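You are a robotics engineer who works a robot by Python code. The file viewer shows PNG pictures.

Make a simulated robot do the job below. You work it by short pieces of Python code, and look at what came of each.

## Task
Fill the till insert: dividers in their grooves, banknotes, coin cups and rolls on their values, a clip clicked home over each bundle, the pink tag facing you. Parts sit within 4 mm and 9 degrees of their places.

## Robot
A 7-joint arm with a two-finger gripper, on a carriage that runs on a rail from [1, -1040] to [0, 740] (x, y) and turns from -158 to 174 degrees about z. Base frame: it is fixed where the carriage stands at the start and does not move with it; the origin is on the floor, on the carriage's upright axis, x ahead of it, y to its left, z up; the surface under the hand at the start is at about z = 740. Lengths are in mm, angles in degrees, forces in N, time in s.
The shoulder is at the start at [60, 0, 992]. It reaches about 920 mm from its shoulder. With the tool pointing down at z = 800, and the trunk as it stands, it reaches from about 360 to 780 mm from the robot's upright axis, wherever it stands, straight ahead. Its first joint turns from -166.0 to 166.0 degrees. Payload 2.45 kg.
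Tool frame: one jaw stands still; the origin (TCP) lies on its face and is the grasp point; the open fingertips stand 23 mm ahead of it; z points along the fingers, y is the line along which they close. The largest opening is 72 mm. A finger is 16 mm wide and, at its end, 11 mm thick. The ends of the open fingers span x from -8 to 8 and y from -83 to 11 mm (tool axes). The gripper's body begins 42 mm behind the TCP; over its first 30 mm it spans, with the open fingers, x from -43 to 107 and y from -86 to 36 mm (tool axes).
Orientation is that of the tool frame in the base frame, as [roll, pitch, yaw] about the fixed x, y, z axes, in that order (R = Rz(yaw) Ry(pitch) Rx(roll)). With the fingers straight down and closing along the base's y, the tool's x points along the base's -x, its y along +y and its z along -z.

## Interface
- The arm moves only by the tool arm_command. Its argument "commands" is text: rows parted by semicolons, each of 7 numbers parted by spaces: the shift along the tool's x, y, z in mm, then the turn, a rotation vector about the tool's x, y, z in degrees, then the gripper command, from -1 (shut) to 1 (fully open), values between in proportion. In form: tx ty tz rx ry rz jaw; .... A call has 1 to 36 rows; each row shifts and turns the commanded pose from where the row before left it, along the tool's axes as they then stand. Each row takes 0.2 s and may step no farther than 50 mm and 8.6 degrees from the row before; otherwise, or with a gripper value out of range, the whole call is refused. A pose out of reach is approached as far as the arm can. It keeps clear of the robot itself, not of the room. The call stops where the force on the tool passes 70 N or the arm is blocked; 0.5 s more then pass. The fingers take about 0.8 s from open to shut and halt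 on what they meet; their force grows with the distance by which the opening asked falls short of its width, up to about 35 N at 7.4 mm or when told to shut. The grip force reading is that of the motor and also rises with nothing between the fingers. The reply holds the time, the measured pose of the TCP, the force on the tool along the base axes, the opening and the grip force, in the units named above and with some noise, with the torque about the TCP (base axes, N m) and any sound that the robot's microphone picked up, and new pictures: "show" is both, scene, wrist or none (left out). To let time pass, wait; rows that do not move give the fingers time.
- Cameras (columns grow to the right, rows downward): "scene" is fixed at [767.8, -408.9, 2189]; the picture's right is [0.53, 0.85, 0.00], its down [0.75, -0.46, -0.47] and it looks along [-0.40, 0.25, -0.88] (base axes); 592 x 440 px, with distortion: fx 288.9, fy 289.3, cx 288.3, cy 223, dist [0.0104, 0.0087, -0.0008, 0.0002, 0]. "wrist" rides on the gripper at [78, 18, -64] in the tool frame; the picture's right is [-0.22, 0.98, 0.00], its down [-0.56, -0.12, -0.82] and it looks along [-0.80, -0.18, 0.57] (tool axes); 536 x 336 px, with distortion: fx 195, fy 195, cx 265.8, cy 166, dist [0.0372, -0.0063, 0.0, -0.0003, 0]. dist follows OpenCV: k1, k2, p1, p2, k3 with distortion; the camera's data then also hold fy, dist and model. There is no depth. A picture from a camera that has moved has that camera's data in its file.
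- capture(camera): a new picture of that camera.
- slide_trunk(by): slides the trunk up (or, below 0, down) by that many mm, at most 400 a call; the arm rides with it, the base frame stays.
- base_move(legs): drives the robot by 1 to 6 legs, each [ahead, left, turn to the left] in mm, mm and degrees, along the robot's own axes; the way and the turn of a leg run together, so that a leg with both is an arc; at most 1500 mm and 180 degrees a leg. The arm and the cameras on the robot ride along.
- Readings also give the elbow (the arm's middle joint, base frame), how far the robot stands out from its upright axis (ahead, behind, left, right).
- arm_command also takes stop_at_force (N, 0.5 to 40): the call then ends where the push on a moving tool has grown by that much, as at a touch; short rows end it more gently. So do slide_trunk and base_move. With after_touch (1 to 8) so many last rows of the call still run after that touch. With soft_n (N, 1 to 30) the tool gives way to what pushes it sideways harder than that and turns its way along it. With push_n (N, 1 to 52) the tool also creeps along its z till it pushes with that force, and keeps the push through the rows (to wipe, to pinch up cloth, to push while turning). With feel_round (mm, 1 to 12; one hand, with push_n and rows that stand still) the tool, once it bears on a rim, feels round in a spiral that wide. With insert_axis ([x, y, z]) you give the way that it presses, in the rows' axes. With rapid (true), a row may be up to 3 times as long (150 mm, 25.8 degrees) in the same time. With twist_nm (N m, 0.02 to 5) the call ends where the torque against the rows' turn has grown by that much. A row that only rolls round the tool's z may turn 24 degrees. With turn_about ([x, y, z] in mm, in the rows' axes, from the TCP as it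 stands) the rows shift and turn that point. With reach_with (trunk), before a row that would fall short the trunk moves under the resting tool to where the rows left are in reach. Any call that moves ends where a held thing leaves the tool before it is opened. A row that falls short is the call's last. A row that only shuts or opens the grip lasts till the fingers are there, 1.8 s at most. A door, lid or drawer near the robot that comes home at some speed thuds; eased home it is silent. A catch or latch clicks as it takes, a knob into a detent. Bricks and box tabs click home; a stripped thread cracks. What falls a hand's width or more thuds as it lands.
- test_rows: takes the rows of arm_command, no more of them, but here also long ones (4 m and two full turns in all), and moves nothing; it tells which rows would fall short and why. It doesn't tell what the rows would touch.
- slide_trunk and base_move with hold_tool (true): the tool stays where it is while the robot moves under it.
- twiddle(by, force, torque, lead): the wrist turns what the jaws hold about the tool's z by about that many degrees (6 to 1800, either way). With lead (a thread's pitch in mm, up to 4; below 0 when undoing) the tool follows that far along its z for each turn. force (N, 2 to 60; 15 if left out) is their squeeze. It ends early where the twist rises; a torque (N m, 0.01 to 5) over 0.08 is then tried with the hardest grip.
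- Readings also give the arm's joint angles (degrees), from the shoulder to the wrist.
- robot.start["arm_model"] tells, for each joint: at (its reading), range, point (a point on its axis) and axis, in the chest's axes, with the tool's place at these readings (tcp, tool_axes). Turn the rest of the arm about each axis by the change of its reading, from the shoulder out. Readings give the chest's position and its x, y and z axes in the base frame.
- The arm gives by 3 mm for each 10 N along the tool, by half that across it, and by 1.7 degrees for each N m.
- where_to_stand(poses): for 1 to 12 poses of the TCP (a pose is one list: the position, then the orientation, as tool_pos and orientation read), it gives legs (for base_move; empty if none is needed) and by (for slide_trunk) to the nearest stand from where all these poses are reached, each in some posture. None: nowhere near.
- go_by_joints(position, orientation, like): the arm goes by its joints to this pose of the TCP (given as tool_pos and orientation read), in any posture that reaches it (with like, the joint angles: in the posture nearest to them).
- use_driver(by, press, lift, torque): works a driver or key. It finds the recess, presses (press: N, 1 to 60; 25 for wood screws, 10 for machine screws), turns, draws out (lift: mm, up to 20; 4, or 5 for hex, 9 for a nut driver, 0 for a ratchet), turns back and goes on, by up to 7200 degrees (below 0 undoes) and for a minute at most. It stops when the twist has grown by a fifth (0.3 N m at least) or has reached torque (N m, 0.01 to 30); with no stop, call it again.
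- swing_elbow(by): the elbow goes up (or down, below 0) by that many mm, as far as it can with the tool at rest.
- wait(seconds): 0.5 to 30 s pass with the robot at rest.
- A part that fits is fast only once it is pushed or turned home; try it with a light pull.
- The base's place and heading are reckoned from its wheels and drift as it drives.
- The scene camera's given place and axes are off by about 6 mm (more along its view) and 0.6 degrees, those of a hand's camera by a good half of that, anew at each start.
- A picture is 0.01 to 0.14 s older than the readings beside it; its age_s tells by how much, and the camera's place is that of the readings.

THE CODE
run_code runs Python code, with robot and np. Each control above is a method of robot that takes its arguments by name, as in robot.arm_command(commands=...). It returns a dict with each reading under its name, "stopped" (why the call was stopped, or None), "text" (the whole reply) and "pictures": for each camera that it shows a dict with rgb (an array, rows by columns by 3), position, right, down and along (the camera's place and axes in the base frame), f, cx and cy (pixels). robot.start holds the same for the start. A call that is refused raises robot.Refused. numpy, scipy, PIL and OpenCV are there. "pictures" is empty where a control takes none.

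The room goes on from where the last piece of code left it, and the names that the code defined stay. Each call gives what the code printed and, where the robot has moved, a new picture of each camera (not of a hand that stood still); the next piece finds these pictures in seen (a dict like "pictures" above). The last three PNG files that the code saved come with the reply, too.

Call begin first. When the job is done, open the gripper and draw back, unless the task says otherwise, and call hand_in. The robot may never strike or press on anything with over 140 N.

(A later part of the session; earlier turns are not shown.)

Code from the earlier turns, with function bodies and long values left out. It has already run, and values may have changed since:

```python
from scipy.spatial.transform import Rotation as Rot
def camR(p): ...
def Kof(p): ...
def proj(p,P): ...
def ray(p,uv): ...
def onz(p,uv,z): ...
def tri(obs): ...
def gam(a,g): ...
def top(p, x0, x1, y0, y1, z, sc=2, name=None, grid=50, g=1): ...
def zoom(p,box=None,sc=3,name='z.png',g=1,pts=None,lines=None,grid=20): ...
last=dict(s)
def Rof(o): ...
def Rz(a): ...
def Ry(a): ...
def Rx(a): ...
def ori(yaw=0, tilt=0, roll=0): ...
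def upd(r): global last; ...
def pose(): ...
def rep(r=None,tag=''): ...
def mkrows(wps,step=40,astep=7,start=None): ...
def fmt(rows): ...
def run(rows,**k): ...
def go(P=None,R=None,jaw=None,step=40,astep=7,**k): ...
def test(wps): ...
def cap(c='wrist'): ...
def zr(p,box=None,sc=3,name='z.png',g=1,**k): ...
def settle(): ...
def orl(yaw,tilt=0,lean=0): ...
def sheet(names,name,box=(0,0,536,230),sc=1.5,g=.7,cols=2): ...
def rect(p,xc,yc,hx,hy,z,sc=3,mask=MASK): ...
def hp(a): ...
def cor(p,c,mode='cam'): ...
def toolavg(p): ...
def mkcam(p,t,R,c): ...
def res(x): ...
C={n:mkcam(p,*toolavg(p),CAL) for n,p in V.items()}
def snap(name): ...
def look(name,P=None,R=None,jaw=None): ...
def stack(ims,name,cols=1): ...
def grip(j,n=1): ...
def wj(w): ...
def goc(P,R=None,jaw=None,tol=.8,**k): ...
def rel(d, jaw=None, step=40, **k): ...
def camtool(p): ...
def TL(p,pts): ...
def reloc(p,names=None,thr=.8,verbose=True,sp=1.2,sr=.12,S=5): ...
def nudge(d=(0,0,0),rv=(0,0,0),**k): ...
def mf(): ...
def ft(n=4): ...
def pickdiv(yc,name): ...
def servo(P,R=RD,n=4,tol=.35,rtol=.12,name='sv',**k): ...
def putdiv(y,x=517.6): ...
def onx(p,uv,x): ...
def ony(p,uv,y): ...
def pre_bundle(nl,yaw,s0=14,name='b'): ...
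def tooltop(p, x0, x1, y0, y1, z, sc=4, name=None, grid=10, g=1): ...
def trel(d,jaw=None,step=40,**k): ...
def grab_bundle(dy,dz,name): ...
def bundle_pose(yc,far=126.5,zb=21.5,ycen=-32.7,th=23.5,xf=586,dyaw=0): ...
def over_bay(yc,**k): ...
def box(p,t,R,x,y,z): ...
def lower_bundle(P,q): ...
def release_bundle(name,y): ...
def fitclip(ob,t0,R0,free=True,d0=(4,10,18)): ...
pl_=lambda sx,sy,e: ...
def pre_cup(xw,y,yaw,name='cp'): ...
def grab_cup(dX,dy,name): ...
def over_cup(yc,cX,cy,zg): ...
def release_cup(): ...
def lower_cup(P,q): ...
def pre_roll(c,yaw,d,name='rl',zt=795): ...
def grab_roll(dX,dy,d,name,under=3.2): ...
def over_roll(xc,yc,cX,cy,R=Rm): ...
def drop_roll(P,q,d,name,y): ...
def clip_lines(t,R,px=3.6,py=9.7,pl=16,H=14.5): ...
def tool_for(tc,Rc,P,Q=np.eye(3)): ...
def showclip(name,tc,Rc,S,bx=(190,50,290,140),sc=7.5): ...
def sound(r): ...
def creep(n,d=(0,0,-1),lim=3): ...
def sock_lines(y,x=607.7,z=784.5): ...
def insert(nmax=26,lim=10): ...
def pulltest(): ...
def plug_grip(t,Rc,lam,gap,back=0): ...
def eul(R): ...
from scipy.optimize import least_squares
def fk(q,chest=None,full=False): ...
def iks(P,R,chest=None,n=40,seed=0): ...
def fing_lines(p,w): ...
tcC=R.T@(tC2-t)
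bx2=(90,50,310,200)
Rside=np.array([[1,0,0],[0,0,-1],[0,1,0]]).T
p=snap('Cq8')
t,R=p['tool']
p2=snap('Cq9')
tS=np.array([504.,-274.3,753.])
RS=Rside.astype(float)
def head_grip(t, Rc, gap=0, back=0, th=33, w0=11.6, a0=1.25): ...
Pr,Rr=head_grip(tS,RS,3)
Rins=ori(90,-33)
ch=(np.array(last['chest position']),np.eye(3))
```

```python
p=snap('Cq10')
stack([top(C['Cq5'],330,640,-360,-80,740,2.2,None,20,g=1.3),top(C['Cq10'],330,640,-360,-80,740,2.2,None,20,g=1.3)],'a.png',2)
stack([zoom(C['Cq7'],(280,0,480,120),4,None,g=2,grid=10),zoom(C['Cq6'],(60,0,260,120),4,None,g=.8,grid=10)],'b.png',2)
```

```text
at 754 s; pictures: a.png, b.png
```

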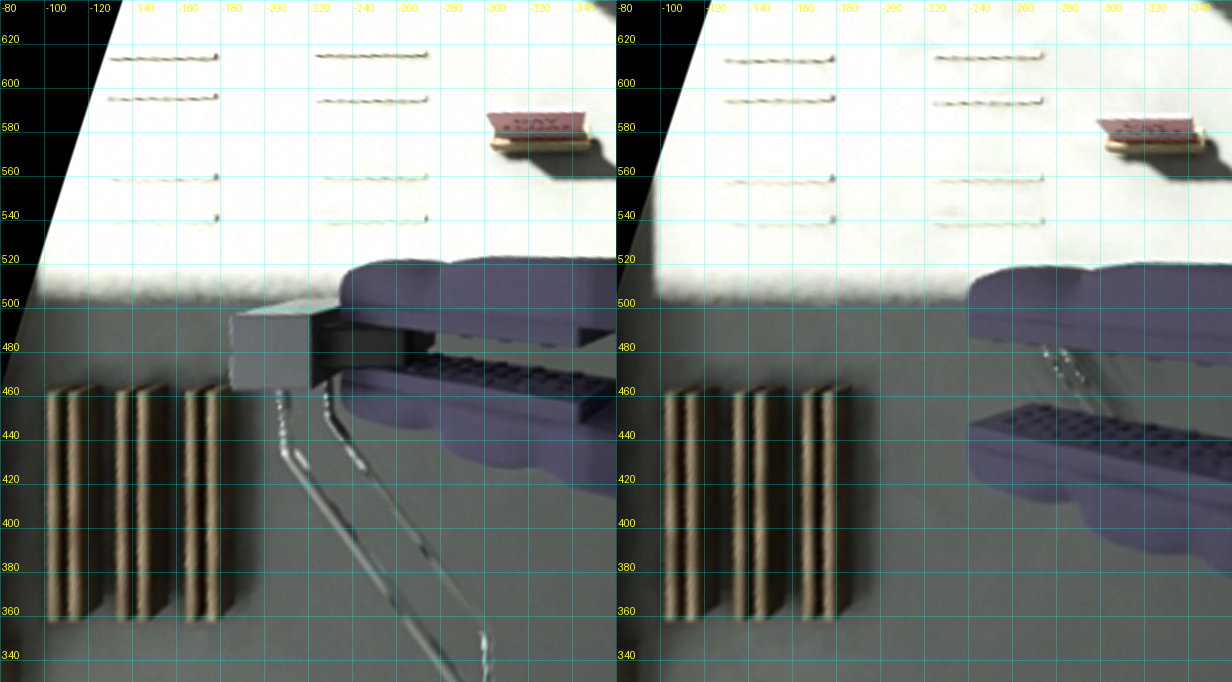

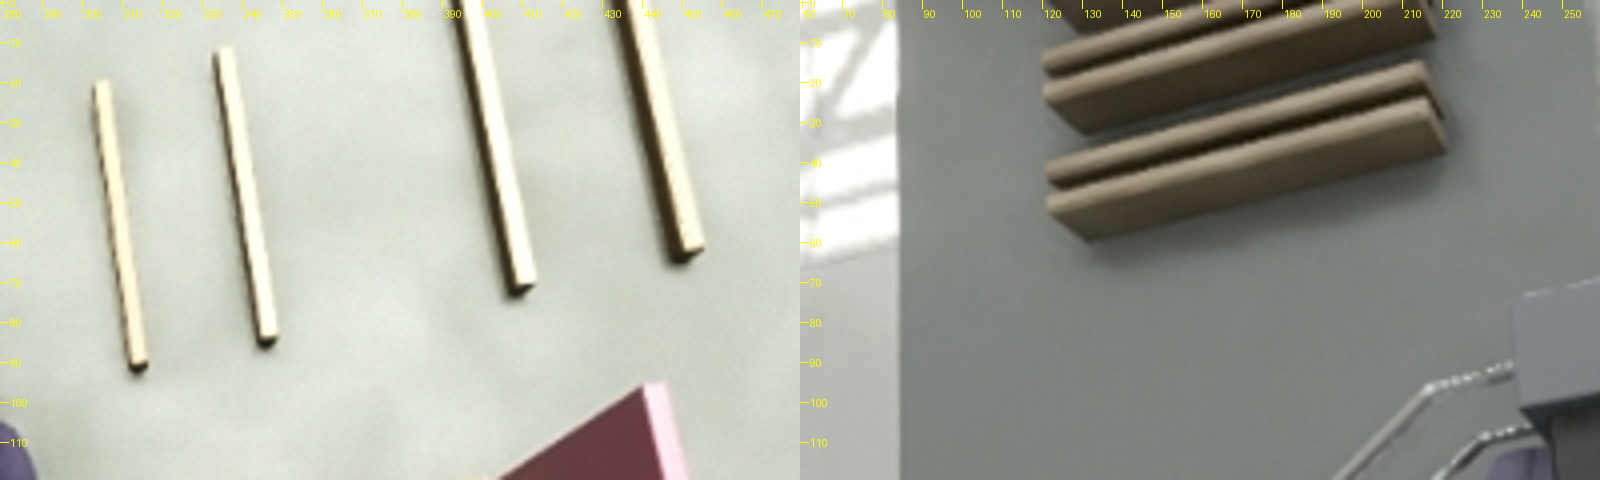

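```python
wps=[([520,-260,930],ori(-20,10),wj(22)),([510,-240,900],ori(50,20),None),(Pr+[0,30,110],Rr,None)]
run(mkrows(wps,25,7)); rep(); print(last['joint angles'])
go(Pr-25*Rr[:,2]+[0,0,8],Rr,step=10,stop_at_force=4); settle(); p=snap('Cr1'); rep(); print(last['joint angles'])
bx3=(200,40,340,150)
stack([zoom(p,bx3,5.5,None,g=.8,grid=5),zoom(p,bx3,5.5,None,g=.8,grid=5,lines=clip_lines(tS,RS))],'a.png',2)
```

```text
t 761.3 pos [496.7, -231.7, 871.3] ori [-180.0, -56.7, -90.2] F [0.3, 0.3, 0.2] T [-0.03, 0.0, 0.01] w 14.1 gf 0.0 stop None
   >> joints allow a turn about the tool's z of: [250.0, -130.0]
[-5.6, 50.2, 21.2, 113.0, -96.2, 93.6, -40.7]
 t 765.6 pos [492.9, -242.6, 782.9] ori [179.7, -57.1, -89.5] F [-0.5, -0.7, 0.5] T [0.03, -0.01, -0.02] w 14.1 gf 0.2 stop None
   >> mean force: [-0.02, -0.1, 0.05]
   >> joints allow a turn about the tool's z of: [240.0, -140.0]
[-5.8, 61.5, 18.9, 110.8, -100.9, 89.8, -31.4]
at 766 s; pictures: scene, wrist, a.png
```

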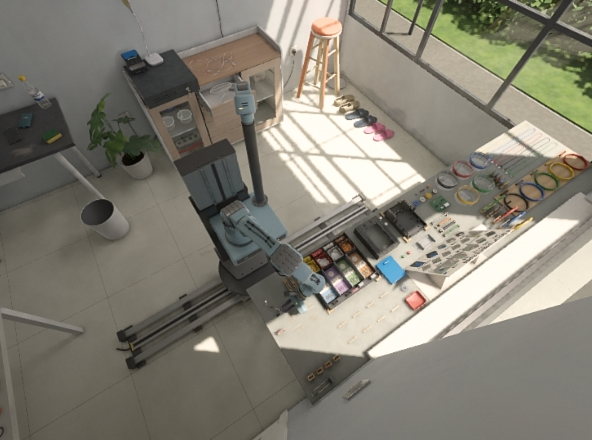

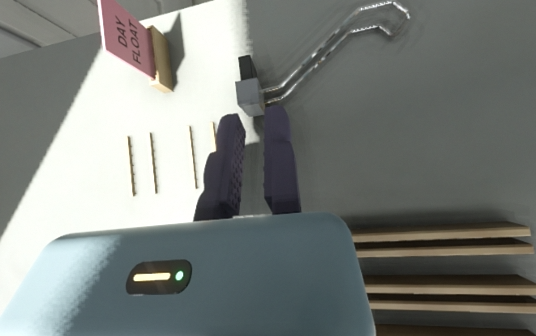

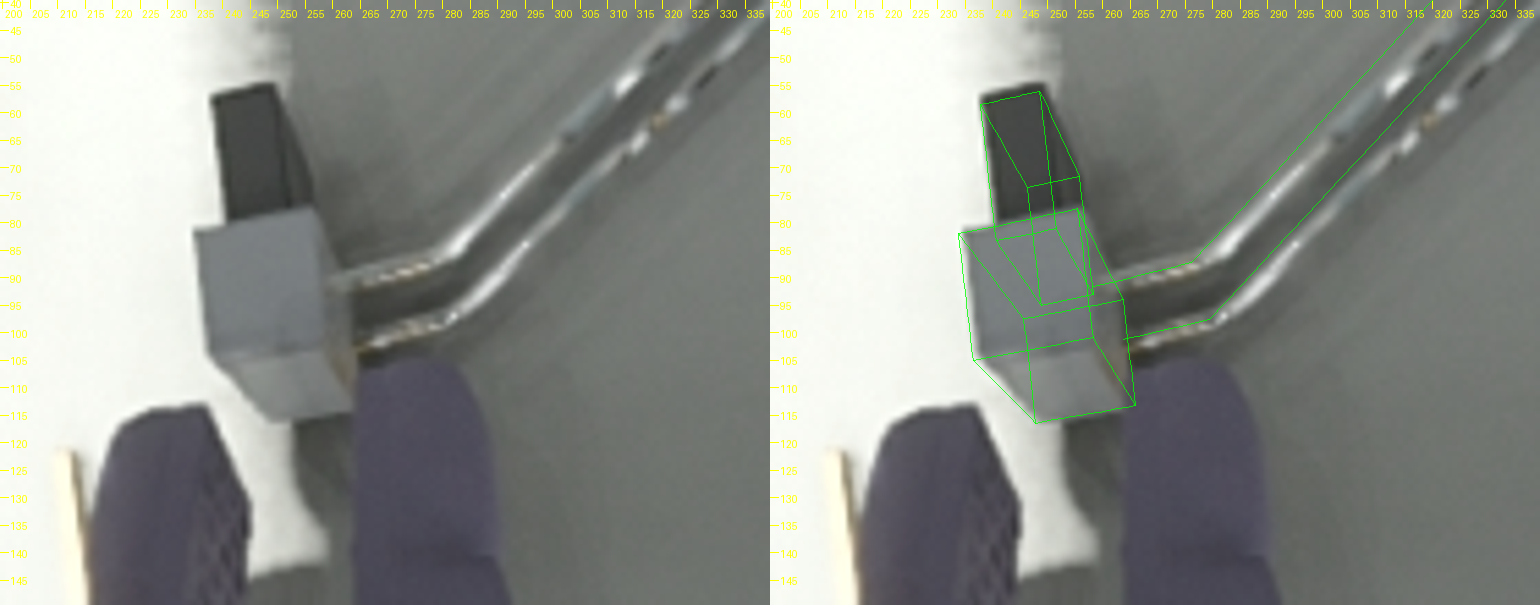

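```python
grip(wj(21),3)
tS=np.array([503.7,-274.6,753.]); Pr,Rr=head_grip(tS,RS,2.6)
go(Pr-22*Rr[:,2],Rr,step=5,stop_at_force=3); settle(); rep()
go(Pr-12*Rr[:,2],Rr,step=4,stop_at_force=2.5); settle(); p=snap('Cr2'); rep()
t,R=p['tool']; print('err tool axes',R.T@(Pr-t))
bx3=(200,50,340,160)
stack([zoom(p,bx3,5.5,None,g=.7,grid=5),zoom(p,bx3,5.5,None,g=.7,grid=5,lines=clip_lines(tS,RS)+fing_lines(p,last['gripper_width']))],'a.png',2)
```

```text
t 767.8 pos [496.1, -242.1, 773.5] ori [-179.4, -57.3, -90.9] F [0.4, 0.2, -0.4] T [-0.02, -0.01, 0.02] w 20.9 gf 0.0 stop None
   >> mean force: [-0.22, 0.31, -0.46]
   >> joints allow a turn about the tool's z of: [240.0, -140.0]
 t 769.3 pos [495.3, -252.6, 768.0] ori [179.7, -57.0, -89.5] F [0.0, 0.6, 0.2] T [0.02, 0.03, -0.03] w 20.9 gf 0.0 stop None
   >> mean force: [0.37, 0.25, -0.2]
   >> joints allow a turn about the tool's z of: [240.0, -140.0]
err tool axes [ 0.28104718 -0.36833204 11.04161165]
at 769 s; pictures: scene, wrist, a.png
```

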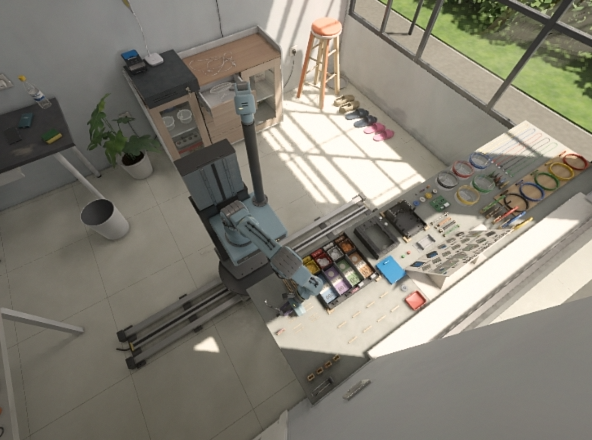

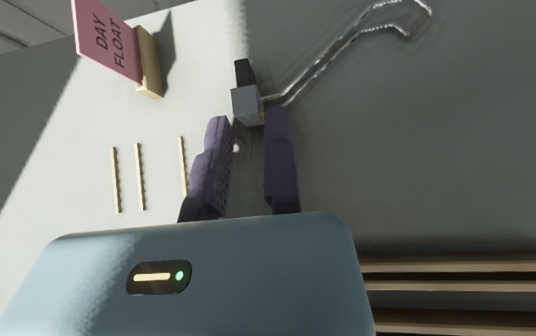

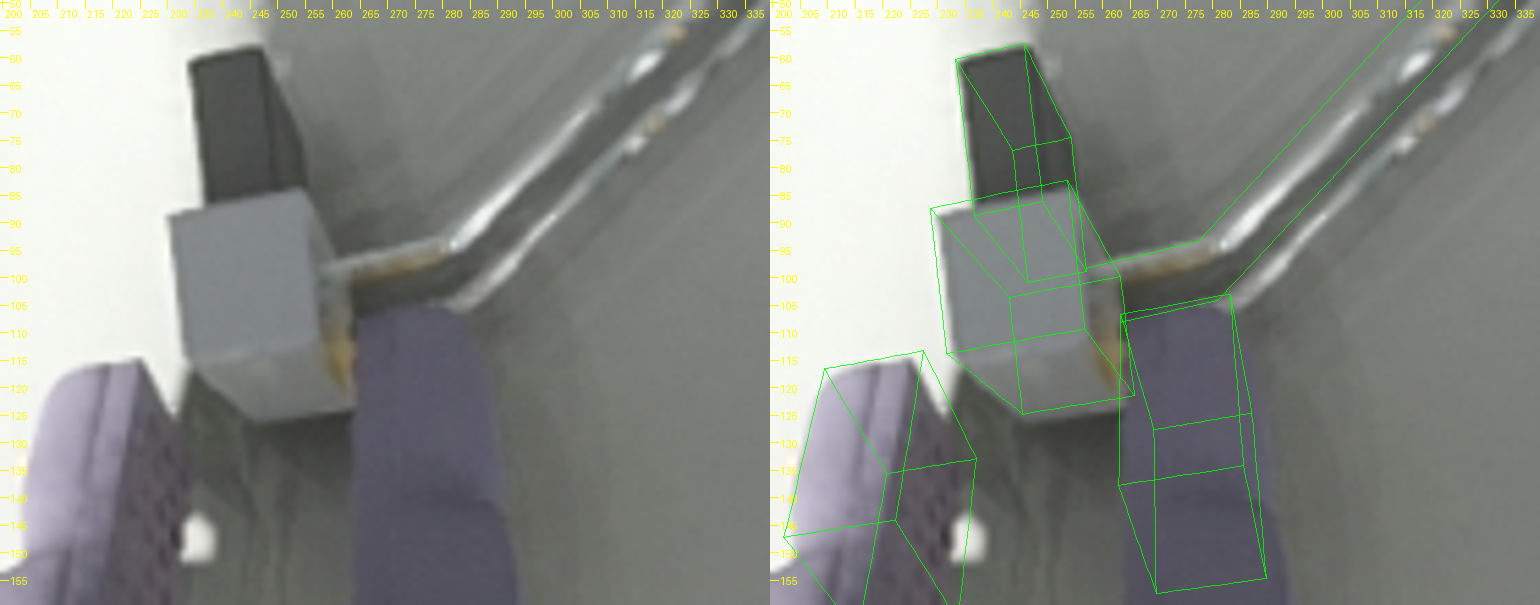

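```python
trel((0,0,5),step=2.5,stop_at_force=2); rep()
trel((0,0,5.3),step=2.5,stop_at_force=2); settle(); p=snap('Cr3'); rep()
t,R=p['tool']; print('err tool axes',R.T@(Pr-t))
stack([zoom(p,bx3,5.5,None,g=.7,grid=5),zoom(p,bx3,5.5,None,g=.7,grid=5,lines=clip_lines(tS,RS))],'a.png',2)
```

```text
t 770.1 pos [494.6, -257.8, 765.5] ori [179.7, -57.0, -89.5] F [0.0, 0.0, -0.7] T [0.0, -0.01, 0.0] w 20.9 gf 0.1 stop None
   >> joints allow a turn about the tool's z of: [240.0, -140.0]
 t 771.7 pos [494.8, -262.4, 763.4] ori [179.9, -57.2, -89.6] F [0.2, 0.0, 0.5] T [-0.02, 0.02, -0.01] w 20.9 gf 0.0 stop None
   >> mean force: [0.06, -0.26, -0.26]
   >> joints allow a turn about the tool's z of: [240.0, -140.0]
err tool axes [-0.86129242 -0.22453297  0.18704285]
at 772 s; pictures: scene, wrist, a.png
```

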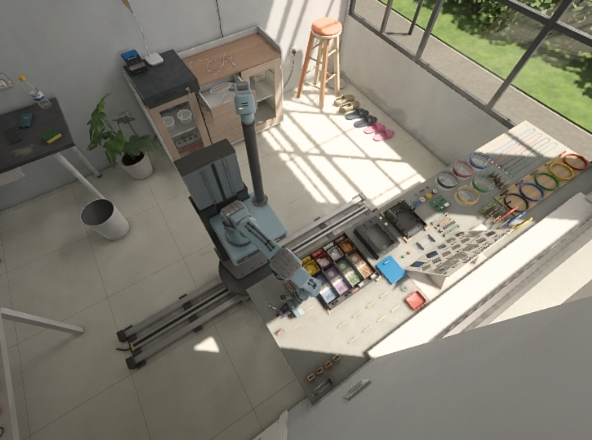

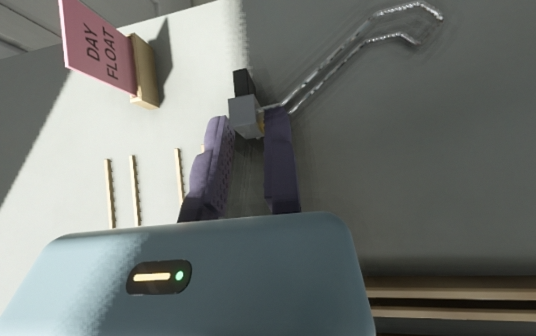

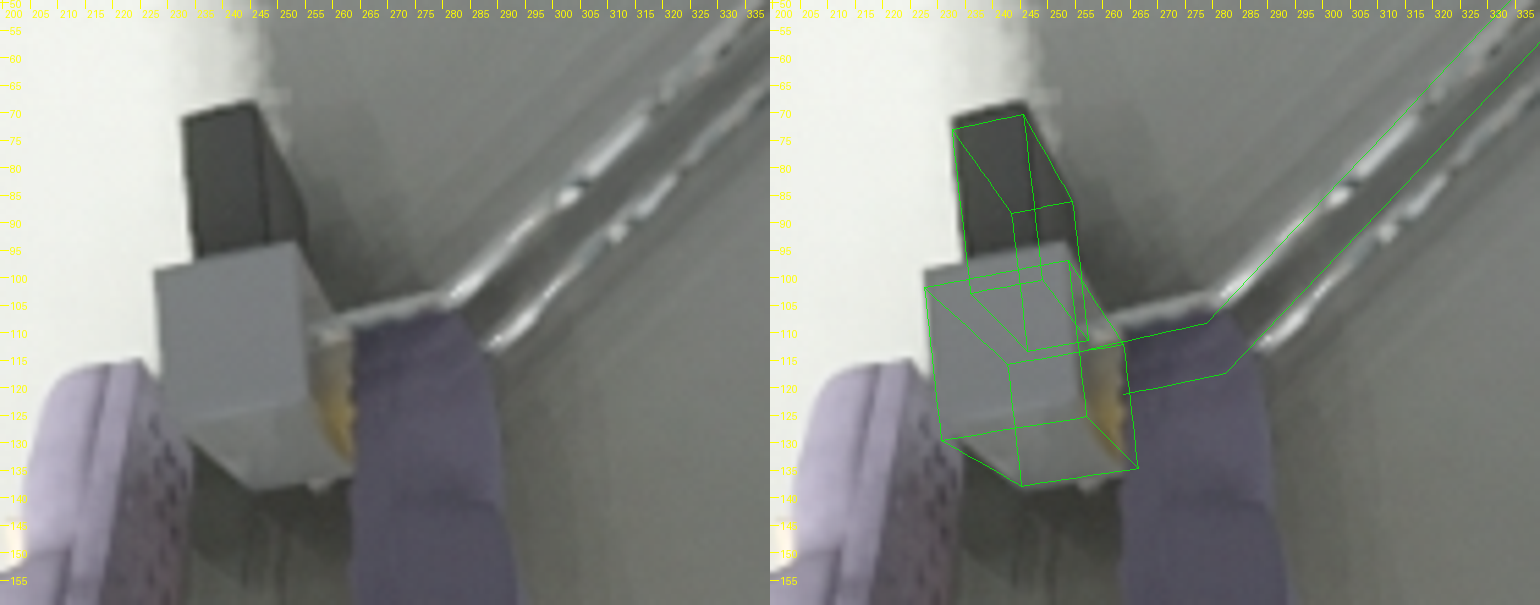

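```python
nudge(Rr@np.array([-1.6,0,0])); settle(); p=snap('Cr4'); rep()
t,R=p['tool']; print('err tool axes',R.T@(Pr-t))
stack([zoom(p,bx3,5.5,None,g=.7,grid=5),zoom(p,bx3,5.5,None,g=.7,grid=5,lines=clip_lines(tS,RS))],'a.png',2)
```

```text
t 772.7 pos [494.3, -262.0, 761.6] ori [179.8, -57.0, -89.5] F [-0.2, 0.7, -0.2] T [-0.03, 0.01, 0.0] w 20.9 gf 0.0 stop None
   >> mean force: [0.5, -0.22, 0.32]
   >> joints allow a turn about the tool's z of: [240.0, -140.0]
err tool axes [ 0.75904448 -0.32788327  0.56344919]
at 773 s; pictures: scene, wrist, a.png
```

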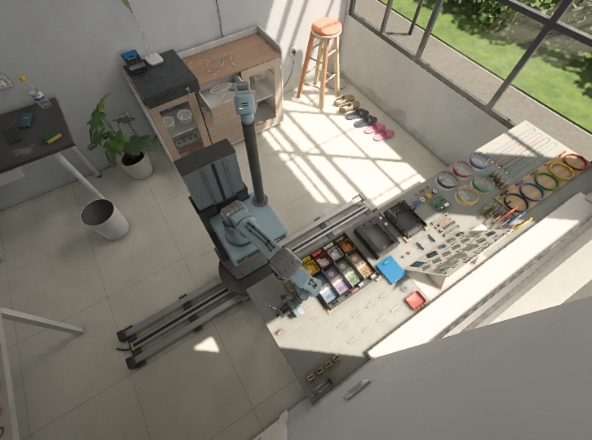

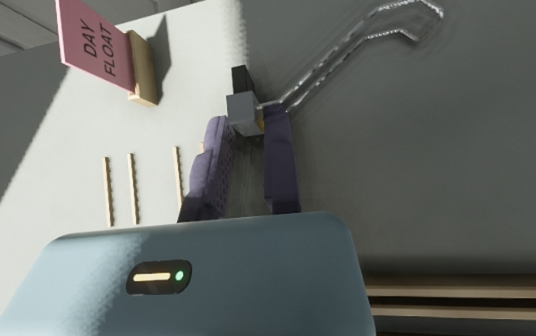

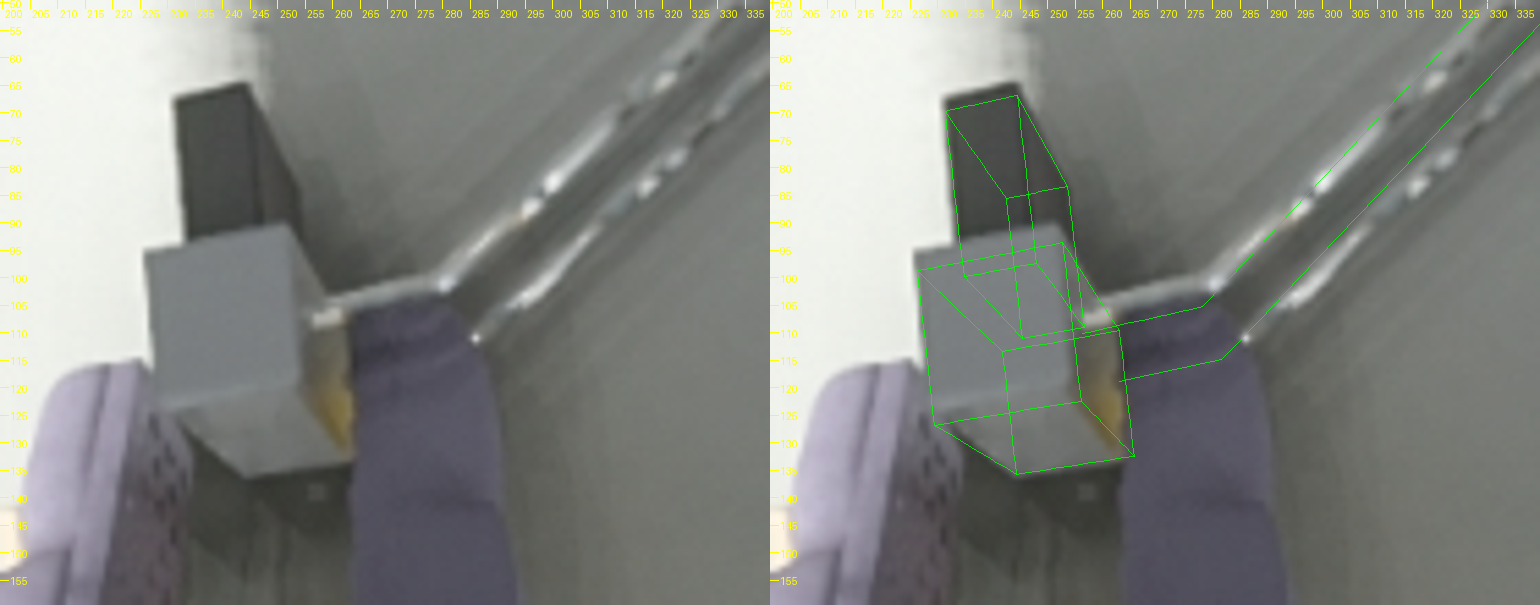

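```python
nudge(Rr@np.array([0,-2.4,0])); settle(); rep()
for w in (17,13.5,10): grip(wj(w),2)
grip(-1,2); settle(); p=snap('Cr5'); rep()
stack([zoom(p,bx3,5.5,None,g=.7,grid=5),zoom(p,bx3,5.5,None,g=.7,grid=5,lines=clip_lines(tS,RS))],'a.png',2)
```

```text
t 773.7 pos [497.6, -261.7, 762.1] ori [179.7, -57.0, -89.6] F [0.8, -0.4, 0.5] T [0.02, 0.0, -0.01] w 20.9 gf 0.2 stop None
   >> mean force: [0.04, -0.23, 0.24]
   >> joints allow a turn about the tool's z of: [240.0, -140.0]
 t 777.2 pos [497.6, -261.8, 762.2] ori [-179.7, -56.5, -90.1] F [0.5, -0.2, 0.1] T [0.03, 0.0, 0.02] w 12.6 gf 34.7 stop None
   >> mean force: [0.18, -0.12, 0.41]
   >> joints allow a turn about the tool's z of: [240.0, -140.0]
at 777 s; pictures: scene, wrist, a.png
```

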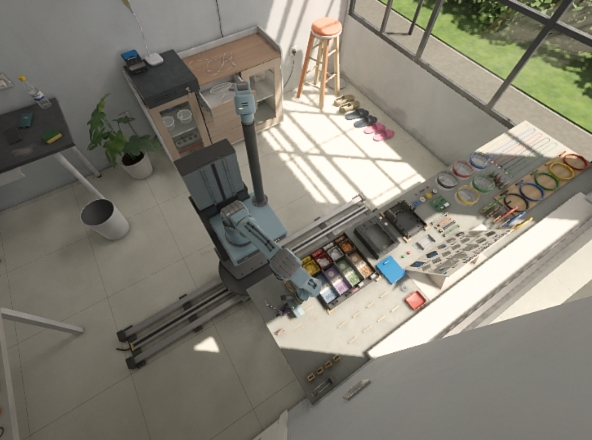

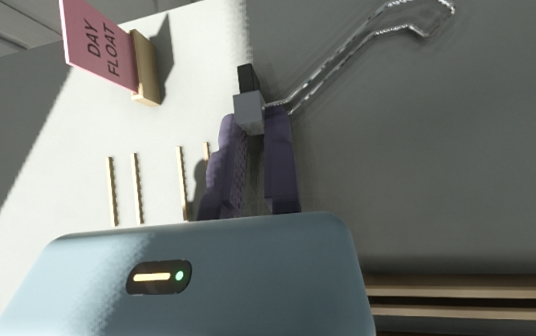

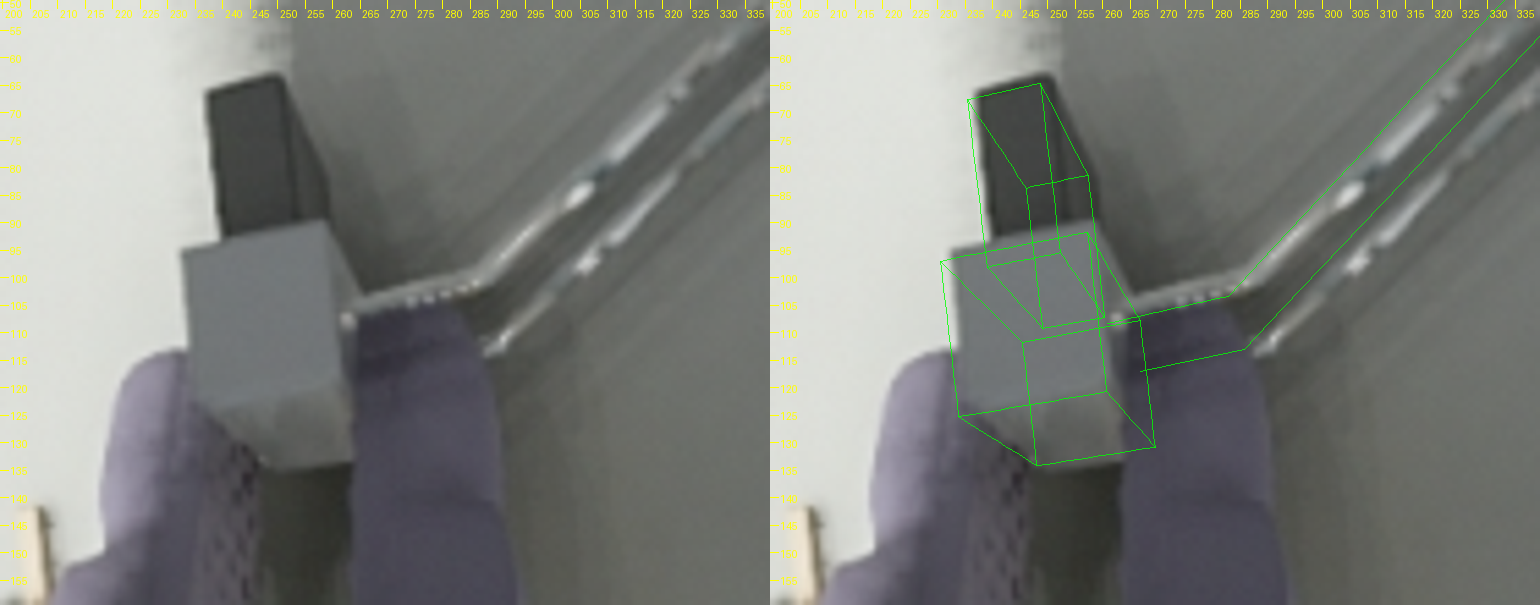

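```python
rel((0,0,12),step=4,stop_at_force=4); rep()
rel((0,0,100),step=20); settle(); p=snap('Cr6'); rep()
ims=[snap('tmp')['rgb'].astype(float) for _ in range(5)]
p['rgb']=np.mean(ims,0).astype(np.uint8)
stack([zoom(p,(220,55,300,145),9,None,g=.6,grid=5),zoom(p,(270,0,470,130),4,None,g=.8,grid=10)],'a.png',2)
```

```text
t 778.2 pos [497.2, -261.8, 774.5] ori [-179.7, -56.5, -90.2] F [-0.4, 0.8, 0.4] T [0.02, 0.0, 0.01] w 12.6 gf 35.2 stop None
   >> joints allow a turn about the tool's z of: [240.0, -140.0]
 t 780.2 pos [496.2, -259.5, 873.2] ori [179.8, -56.9, -89.7] F [0.6, 0.7, -0.2] T [0.01, 0.01, -0.01] w 12.6 gf 35.0 stop None
   >> mean force: [-0.2, 0.19, -0.07]
   >> joints allow a turn about the tool's z of: [250.0, -130.0]
at 780 s; pictures: scene, wrist, a.png
```

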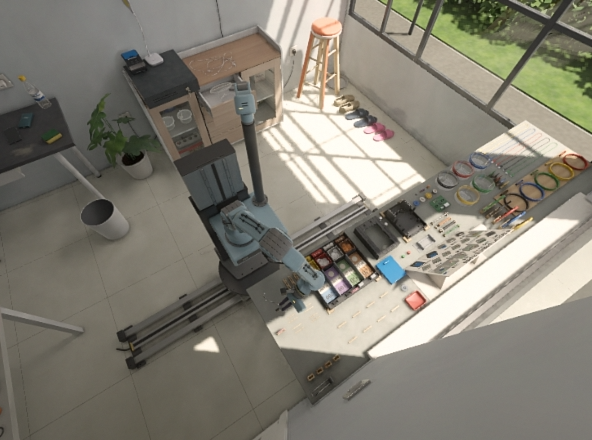

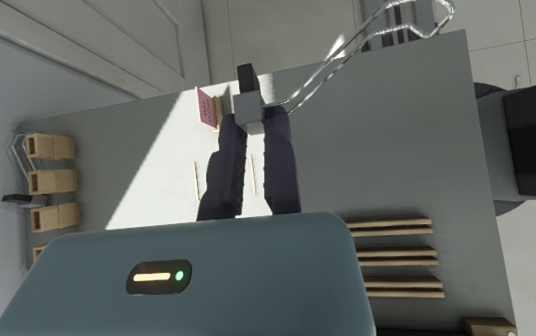

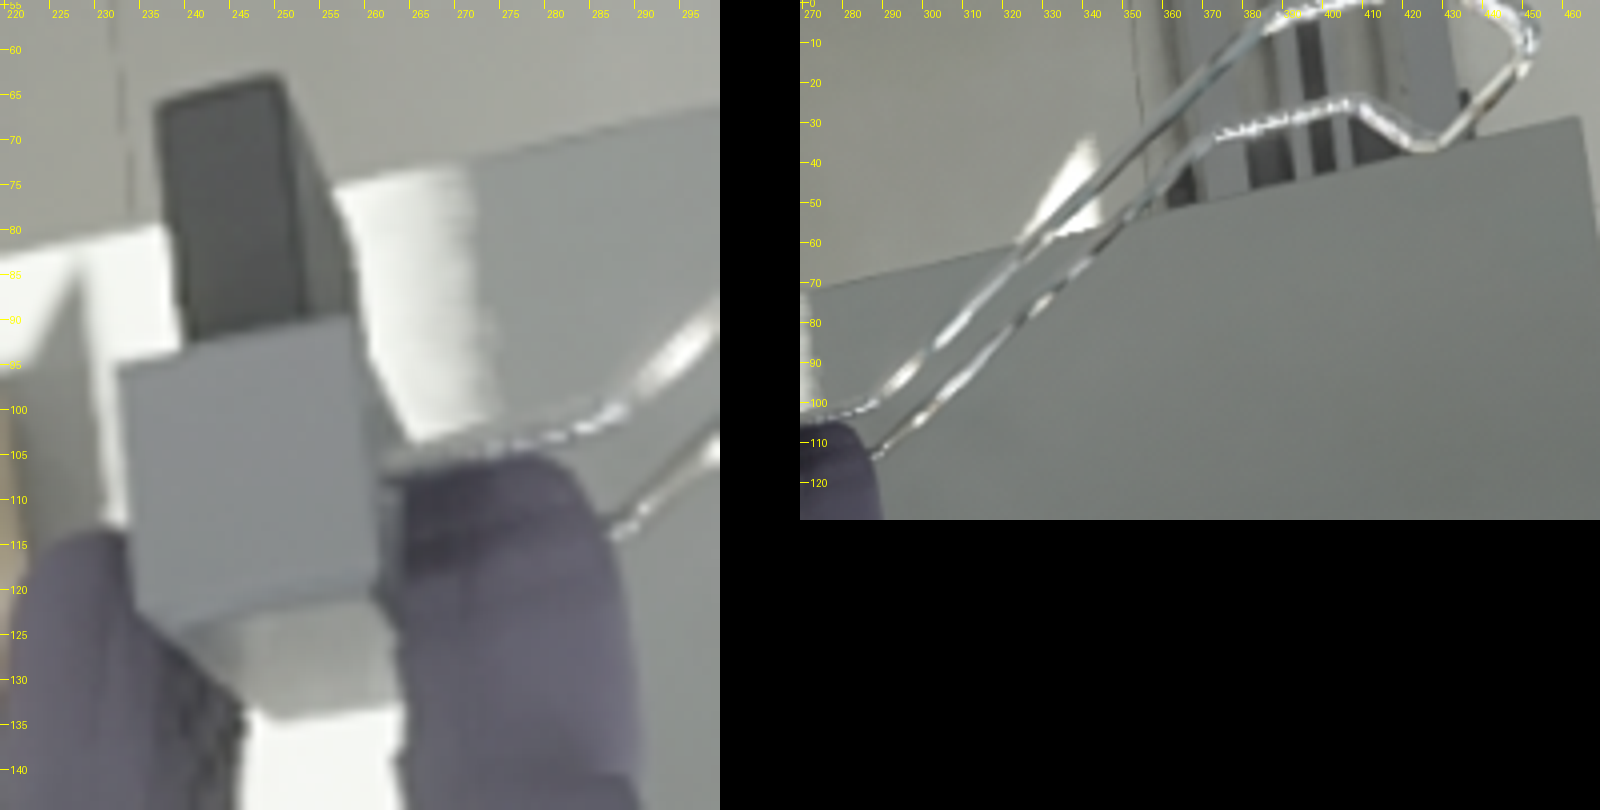

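```python
def camtool(p):
    t,R=p['tool']; q=dict(p); q['position']=R.T@(p['position']-t)
    for k in ('right','down','along'): q[k]=R.T@p[k]
    return q
L=lambda X,Y:(220+X/9-.5,55+Y/9-.5); W_=lambda X,Y:(270+(X-800)/4-.5,Y/4-.5)
obsC=[((7,-13,-14.5),L(114,364),1),((-7,-13,-14.5),L(357,312),1),((-7,-13,0),L(380,565),.5),((7,-13,0),L(137,612),1),((7,13,0),L(272,722),1),((3.6,-9.7,-30.5),L(153,100),1),((-3.6,-9.7,-30.5),L(280,71),1),((-3.6,9.7,-30.5),L(355,245),.5)]
wobs=[(0,1,W_(1207,140)),(1,1,W_(1356,102)),(2,1,W_(1427,150)),(0,-1,W_(1268,25)),(2,-1,W_(1535,42))]
W0=np.array([(-68.7,-45.5),(-86.3,-46),(-94.7,-38)])
def fit_inhand(p,obs,wobs,t0,R0,wsig=2.):
    q=camtool(p)
    def f(x):
        R=Rot.from_rotvec(np.radians(x[3:6])).as_matrix()@R0; t=t0+x[:3]; Wc=W0+x[6:].reshape(3,2)
        r=[w*(proj(q,t+R@np.array(P,float))-np.array(uv))/.5 for P,uv,w in obs]
        r+=[(proj(q,t+R@np.array([Wc[i,0],8.7*s,Wc[i,1]]))-np.array(uv))/1.5 for i,s,uv in wobs]
        return np.r_[np.ravel(r),x[6:]/wsig,x[3]/1.5,x[5]/1.5,x[:3]/3]
    s=least_squares(f,np.zeros(12)); x=s.x
    print(np.round(x,2),'sd',np.round(np.sqrt(np.diag(np.linalg.inv(s.jac.T@s.jac)))[:6],2),'res',np.round(s.fun[:2*len(obs)+2*len(wobs)],1))
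    return t0+x[:3],Rot.from_rotvec(np.radians(x[3:6])).as_matrix()@R0
P_,R_=head_grip(tS,RS,0); tc0=R_.T@(tS-P_); Rc0=R_.T@RS; print(tc0,Rc0)
tcC,RcC=fit_inhand(C['Cr6'],obsC,wobs,tc0,Rc0); print(tcC,RcC)
t,R=C['Cr6']['tool']
stack([zoom(C['Cr6'],(220,55,300,145),9,None,g=.6,grid=5,lines=clip_lines(t+R@tcC,R@RcC)),zoom(C['Cr6'],(270,0,470,130),4,None,g=.8,grid=10,lines=clip_lines(t+R@tcC,R@RcC))],'a.png',2)
```

```text
[-0.69728262 -6.3        14.66969254] [[ 0.         -0.83867057 -0.54463904]
 [-1.          0.          0.        ]
 [ 0.          0.54463904 -0.83867057]]
[ 2.76  0.78 -0.18  0.23 -2.44  0.57  0.02  2.45  0.03  2.53  1.29  3.91] sd [0.41 0.22 0.63 0.5  0.58 0.43] res [-0.5 -1.2 -0.  -0.2  0.7  0.8  0.2  0.5 -1.9 -0.5  1.5  0.5  0.1  1.1 -0.1 -0.1  0.5 -0.4 -0.1 -0.5  0.4  0.4 -0.5 -0.1 -0.3 -1. ]
[ 2.06458771 -5.51987322 14.49224735] [[ 0.00995675 -0.86104179 -0.50843671]
 [-0.99994343 -0.01047627 -0.0018403 ]
 [-0.00374195  0.50842627 -0.86109739]]
at 780 s; pictures: a.png
```

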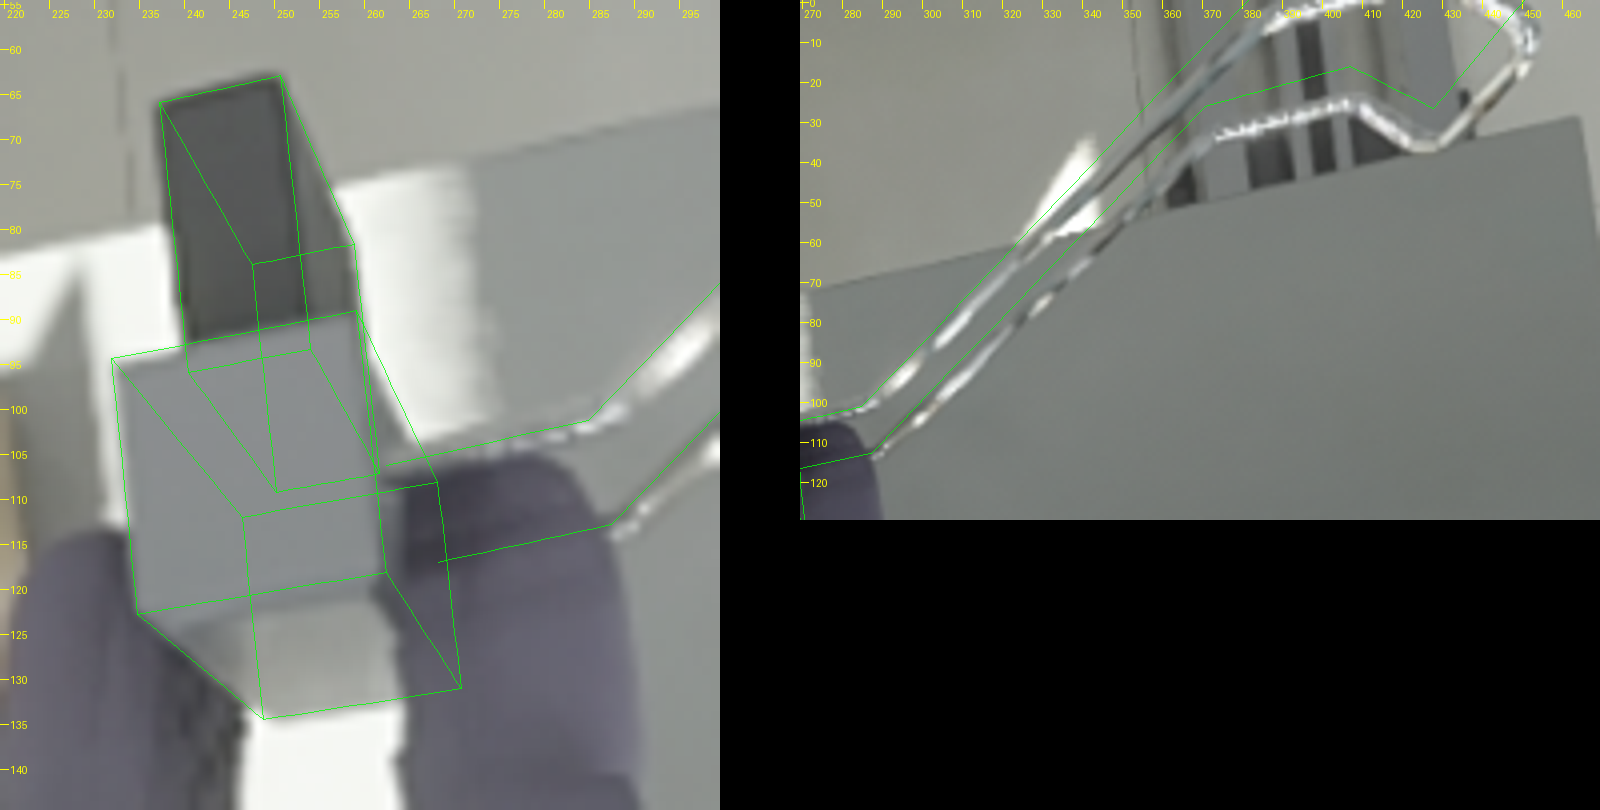

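```python
S3=np.array([607.,42.5])
P1,Ri=tool_for(tcC,RcC,[S3[0],S3[1],870]); print(P1,eul(Ri))
wps=[([520,-220,910],Rr,None),([570,-110,910],ori(90,5),None),(P1+[0,-30,20],Ri,None),(P1,Ri,None)]
print(test(wps+[(P1-[0,0,70],Ri,None)]))
run(mkrows(wps,25,6)); settle(); rep(); print(last['joint angles'])
p=snap('Cs1'); t,R=p['tool']
zoom(p,(130,0,400,220),4,'a.png',g=.7,lines=sock_lines(42.5,607)+sock_lines(119,607)+sock_lines(-34.5,607)+clip_lines(t+R@tcC,R@RcC));
```

```text
[601.51411172  36.8516293  883.51879041] [np.float64(-179.87755036746543), np.float64(30.559755985808884), np.float64(-89.33748388244643)]
every row is in reach
 t 785.1 pos [601.5, 34.8, 883.8] ori [-179.8, 30.7, -89.2] F [0.4, -0.6, -1.3] T [0.01, -0.04, -0.04] w 12.6 gf 35.1 stop None
   >> mean force: [-0.35, 0.24, -0.14]
   >> joints allow a turn about the tool's z of: [320.0, -120.0]
[14.9, 68.2, 64.1, 89.3, -57.5, 46.9, -51.5]
at 785 s; pictures: scene, wrist, a.png
```

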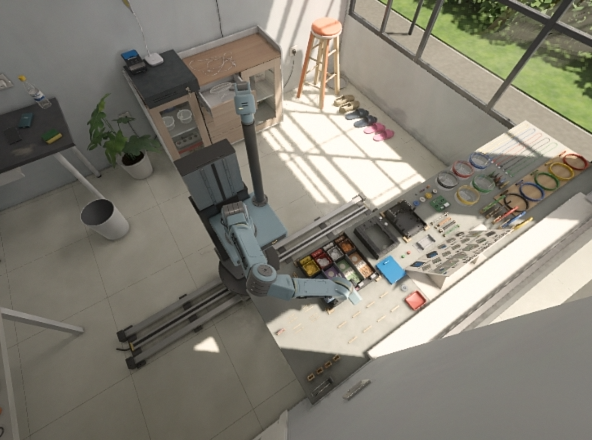

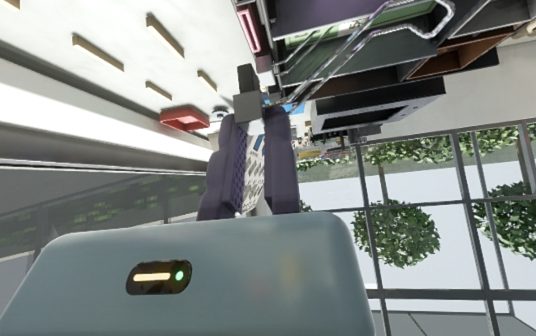

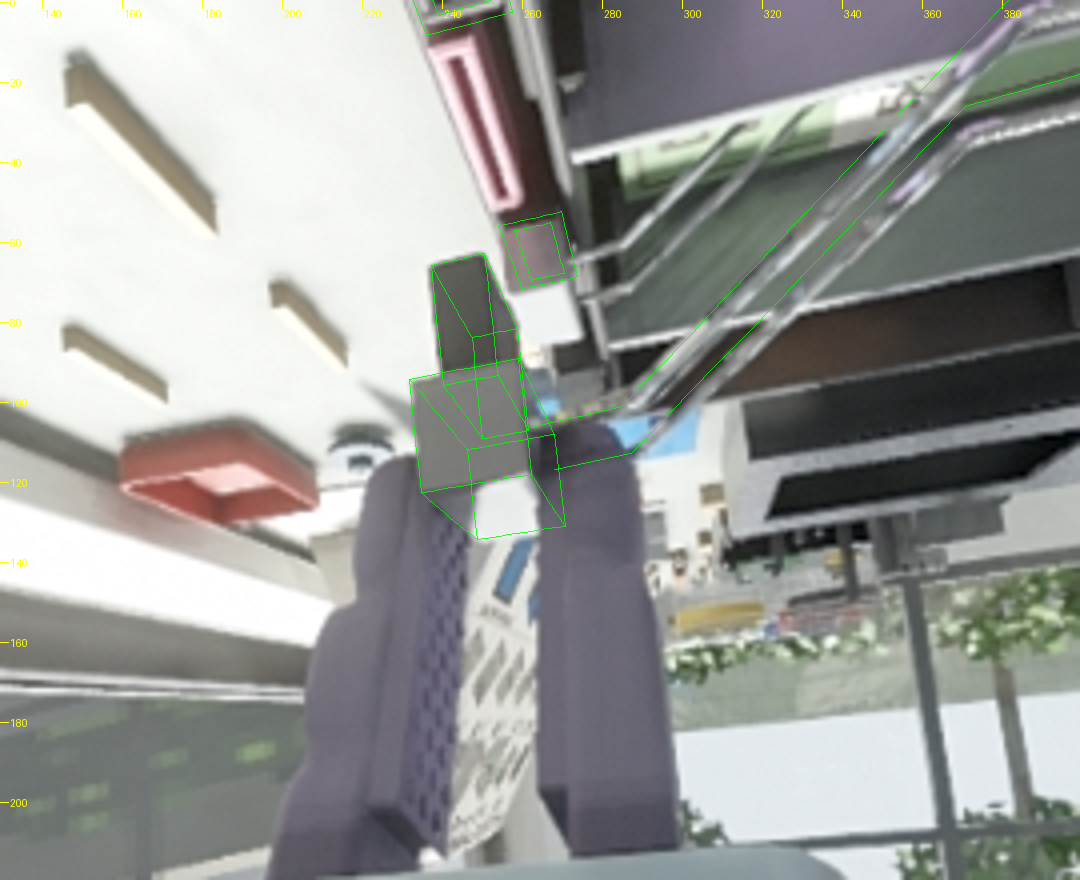

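```python
P2,_=tool_for(tcC,RcC,[S3[0],S3[1],830])
go(P2,Ri,step=8,stop_at_force=3); settle(); rep()
p=showclip('Cs2',tcC,RcC,S3,bx=(205,15,295,105),sc=8.5)
```

```text
t 787.6 pos [604.0, 38.7, 844.3] ori [-179.8, 30.7, -89.2] F [0.2, 0.8, -0.1] T [-0.02, -0.01, -0.01] w 12.6 gf 34.8 stop None
   >> mean force: [-0.23, -0.16, -0.46]
   >> joints allow a turn about the tool's z of: [320.0, -120.0]
tip [609.3  44.5 799.6] rot [ 0.06 -0.02  0.06]
at 788 s; pictures: scene, wrist, a.png
```

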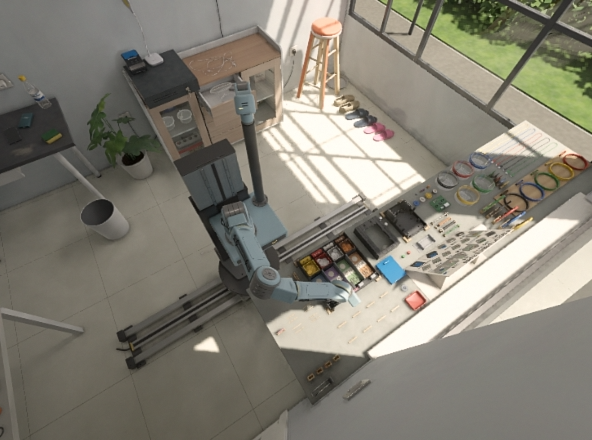

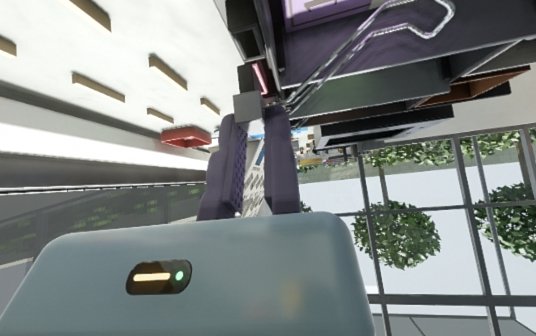

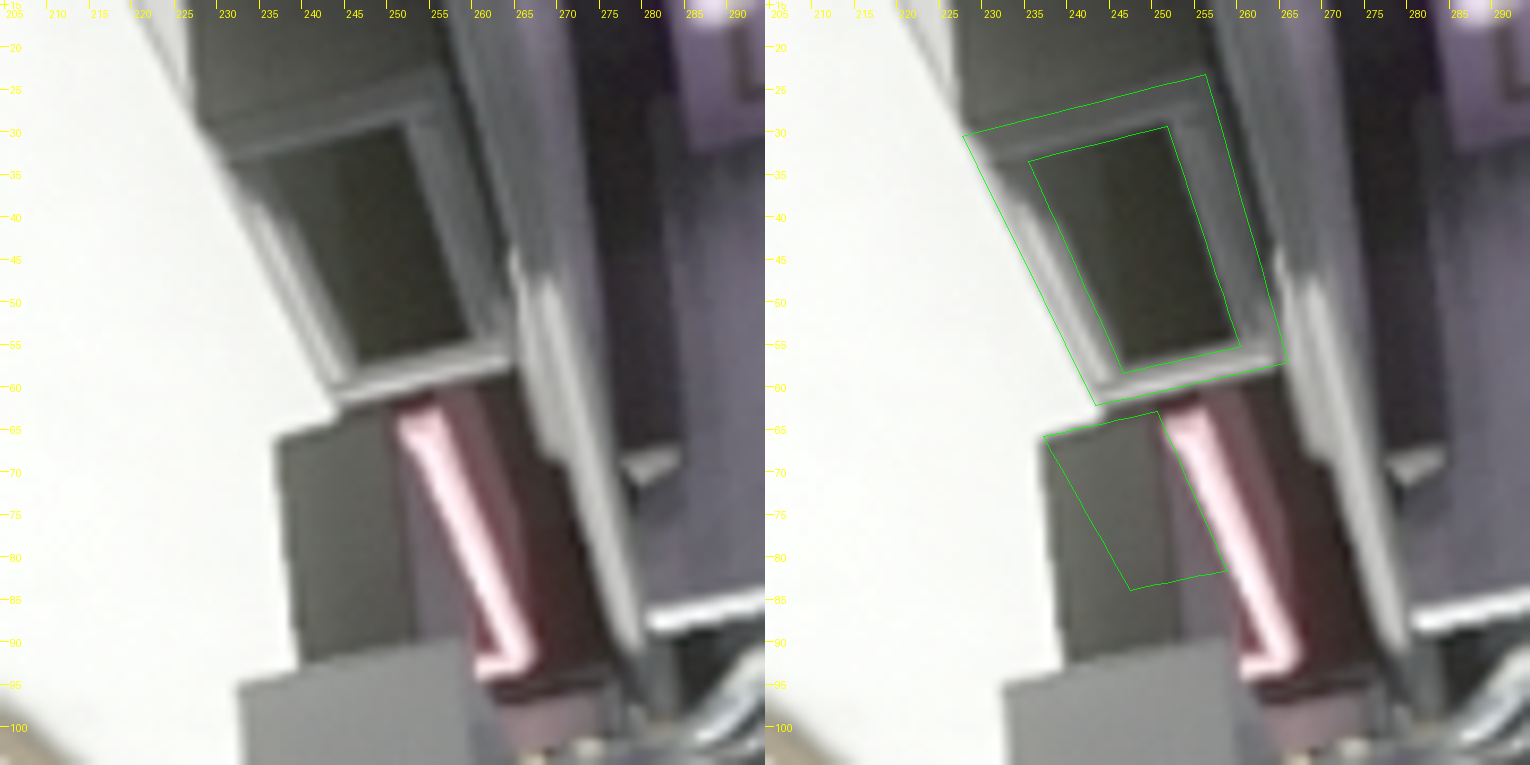

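```python
nudge((-2.3,-2.0,-5)); nudge((0,0,-6.5),stop_at_force=3); settle(); rep()
p=showclip('Cs3',tcC,RcC,S3,bx=(205,35,295,125),sc=8.5)
```

```text
t 789.4 pos [601.5, 36.4, 833.4] ori [-179.8, 30.7, -89.2] F [0.2, -0.9, -0.1] T [-0.01, -0.01, 0.0] w 12.6 gf 35.3 stop None
   >> mean force: [-0.3, 0.06, -0.17]
   >> joints allow a turn about the tool's z of: [320.0, -130.0]
tip [606.8  42.5 788.6] rot [ 0.11 -0.07  0.09]
at 789 s; pictures: scene, wrist, a.png
```

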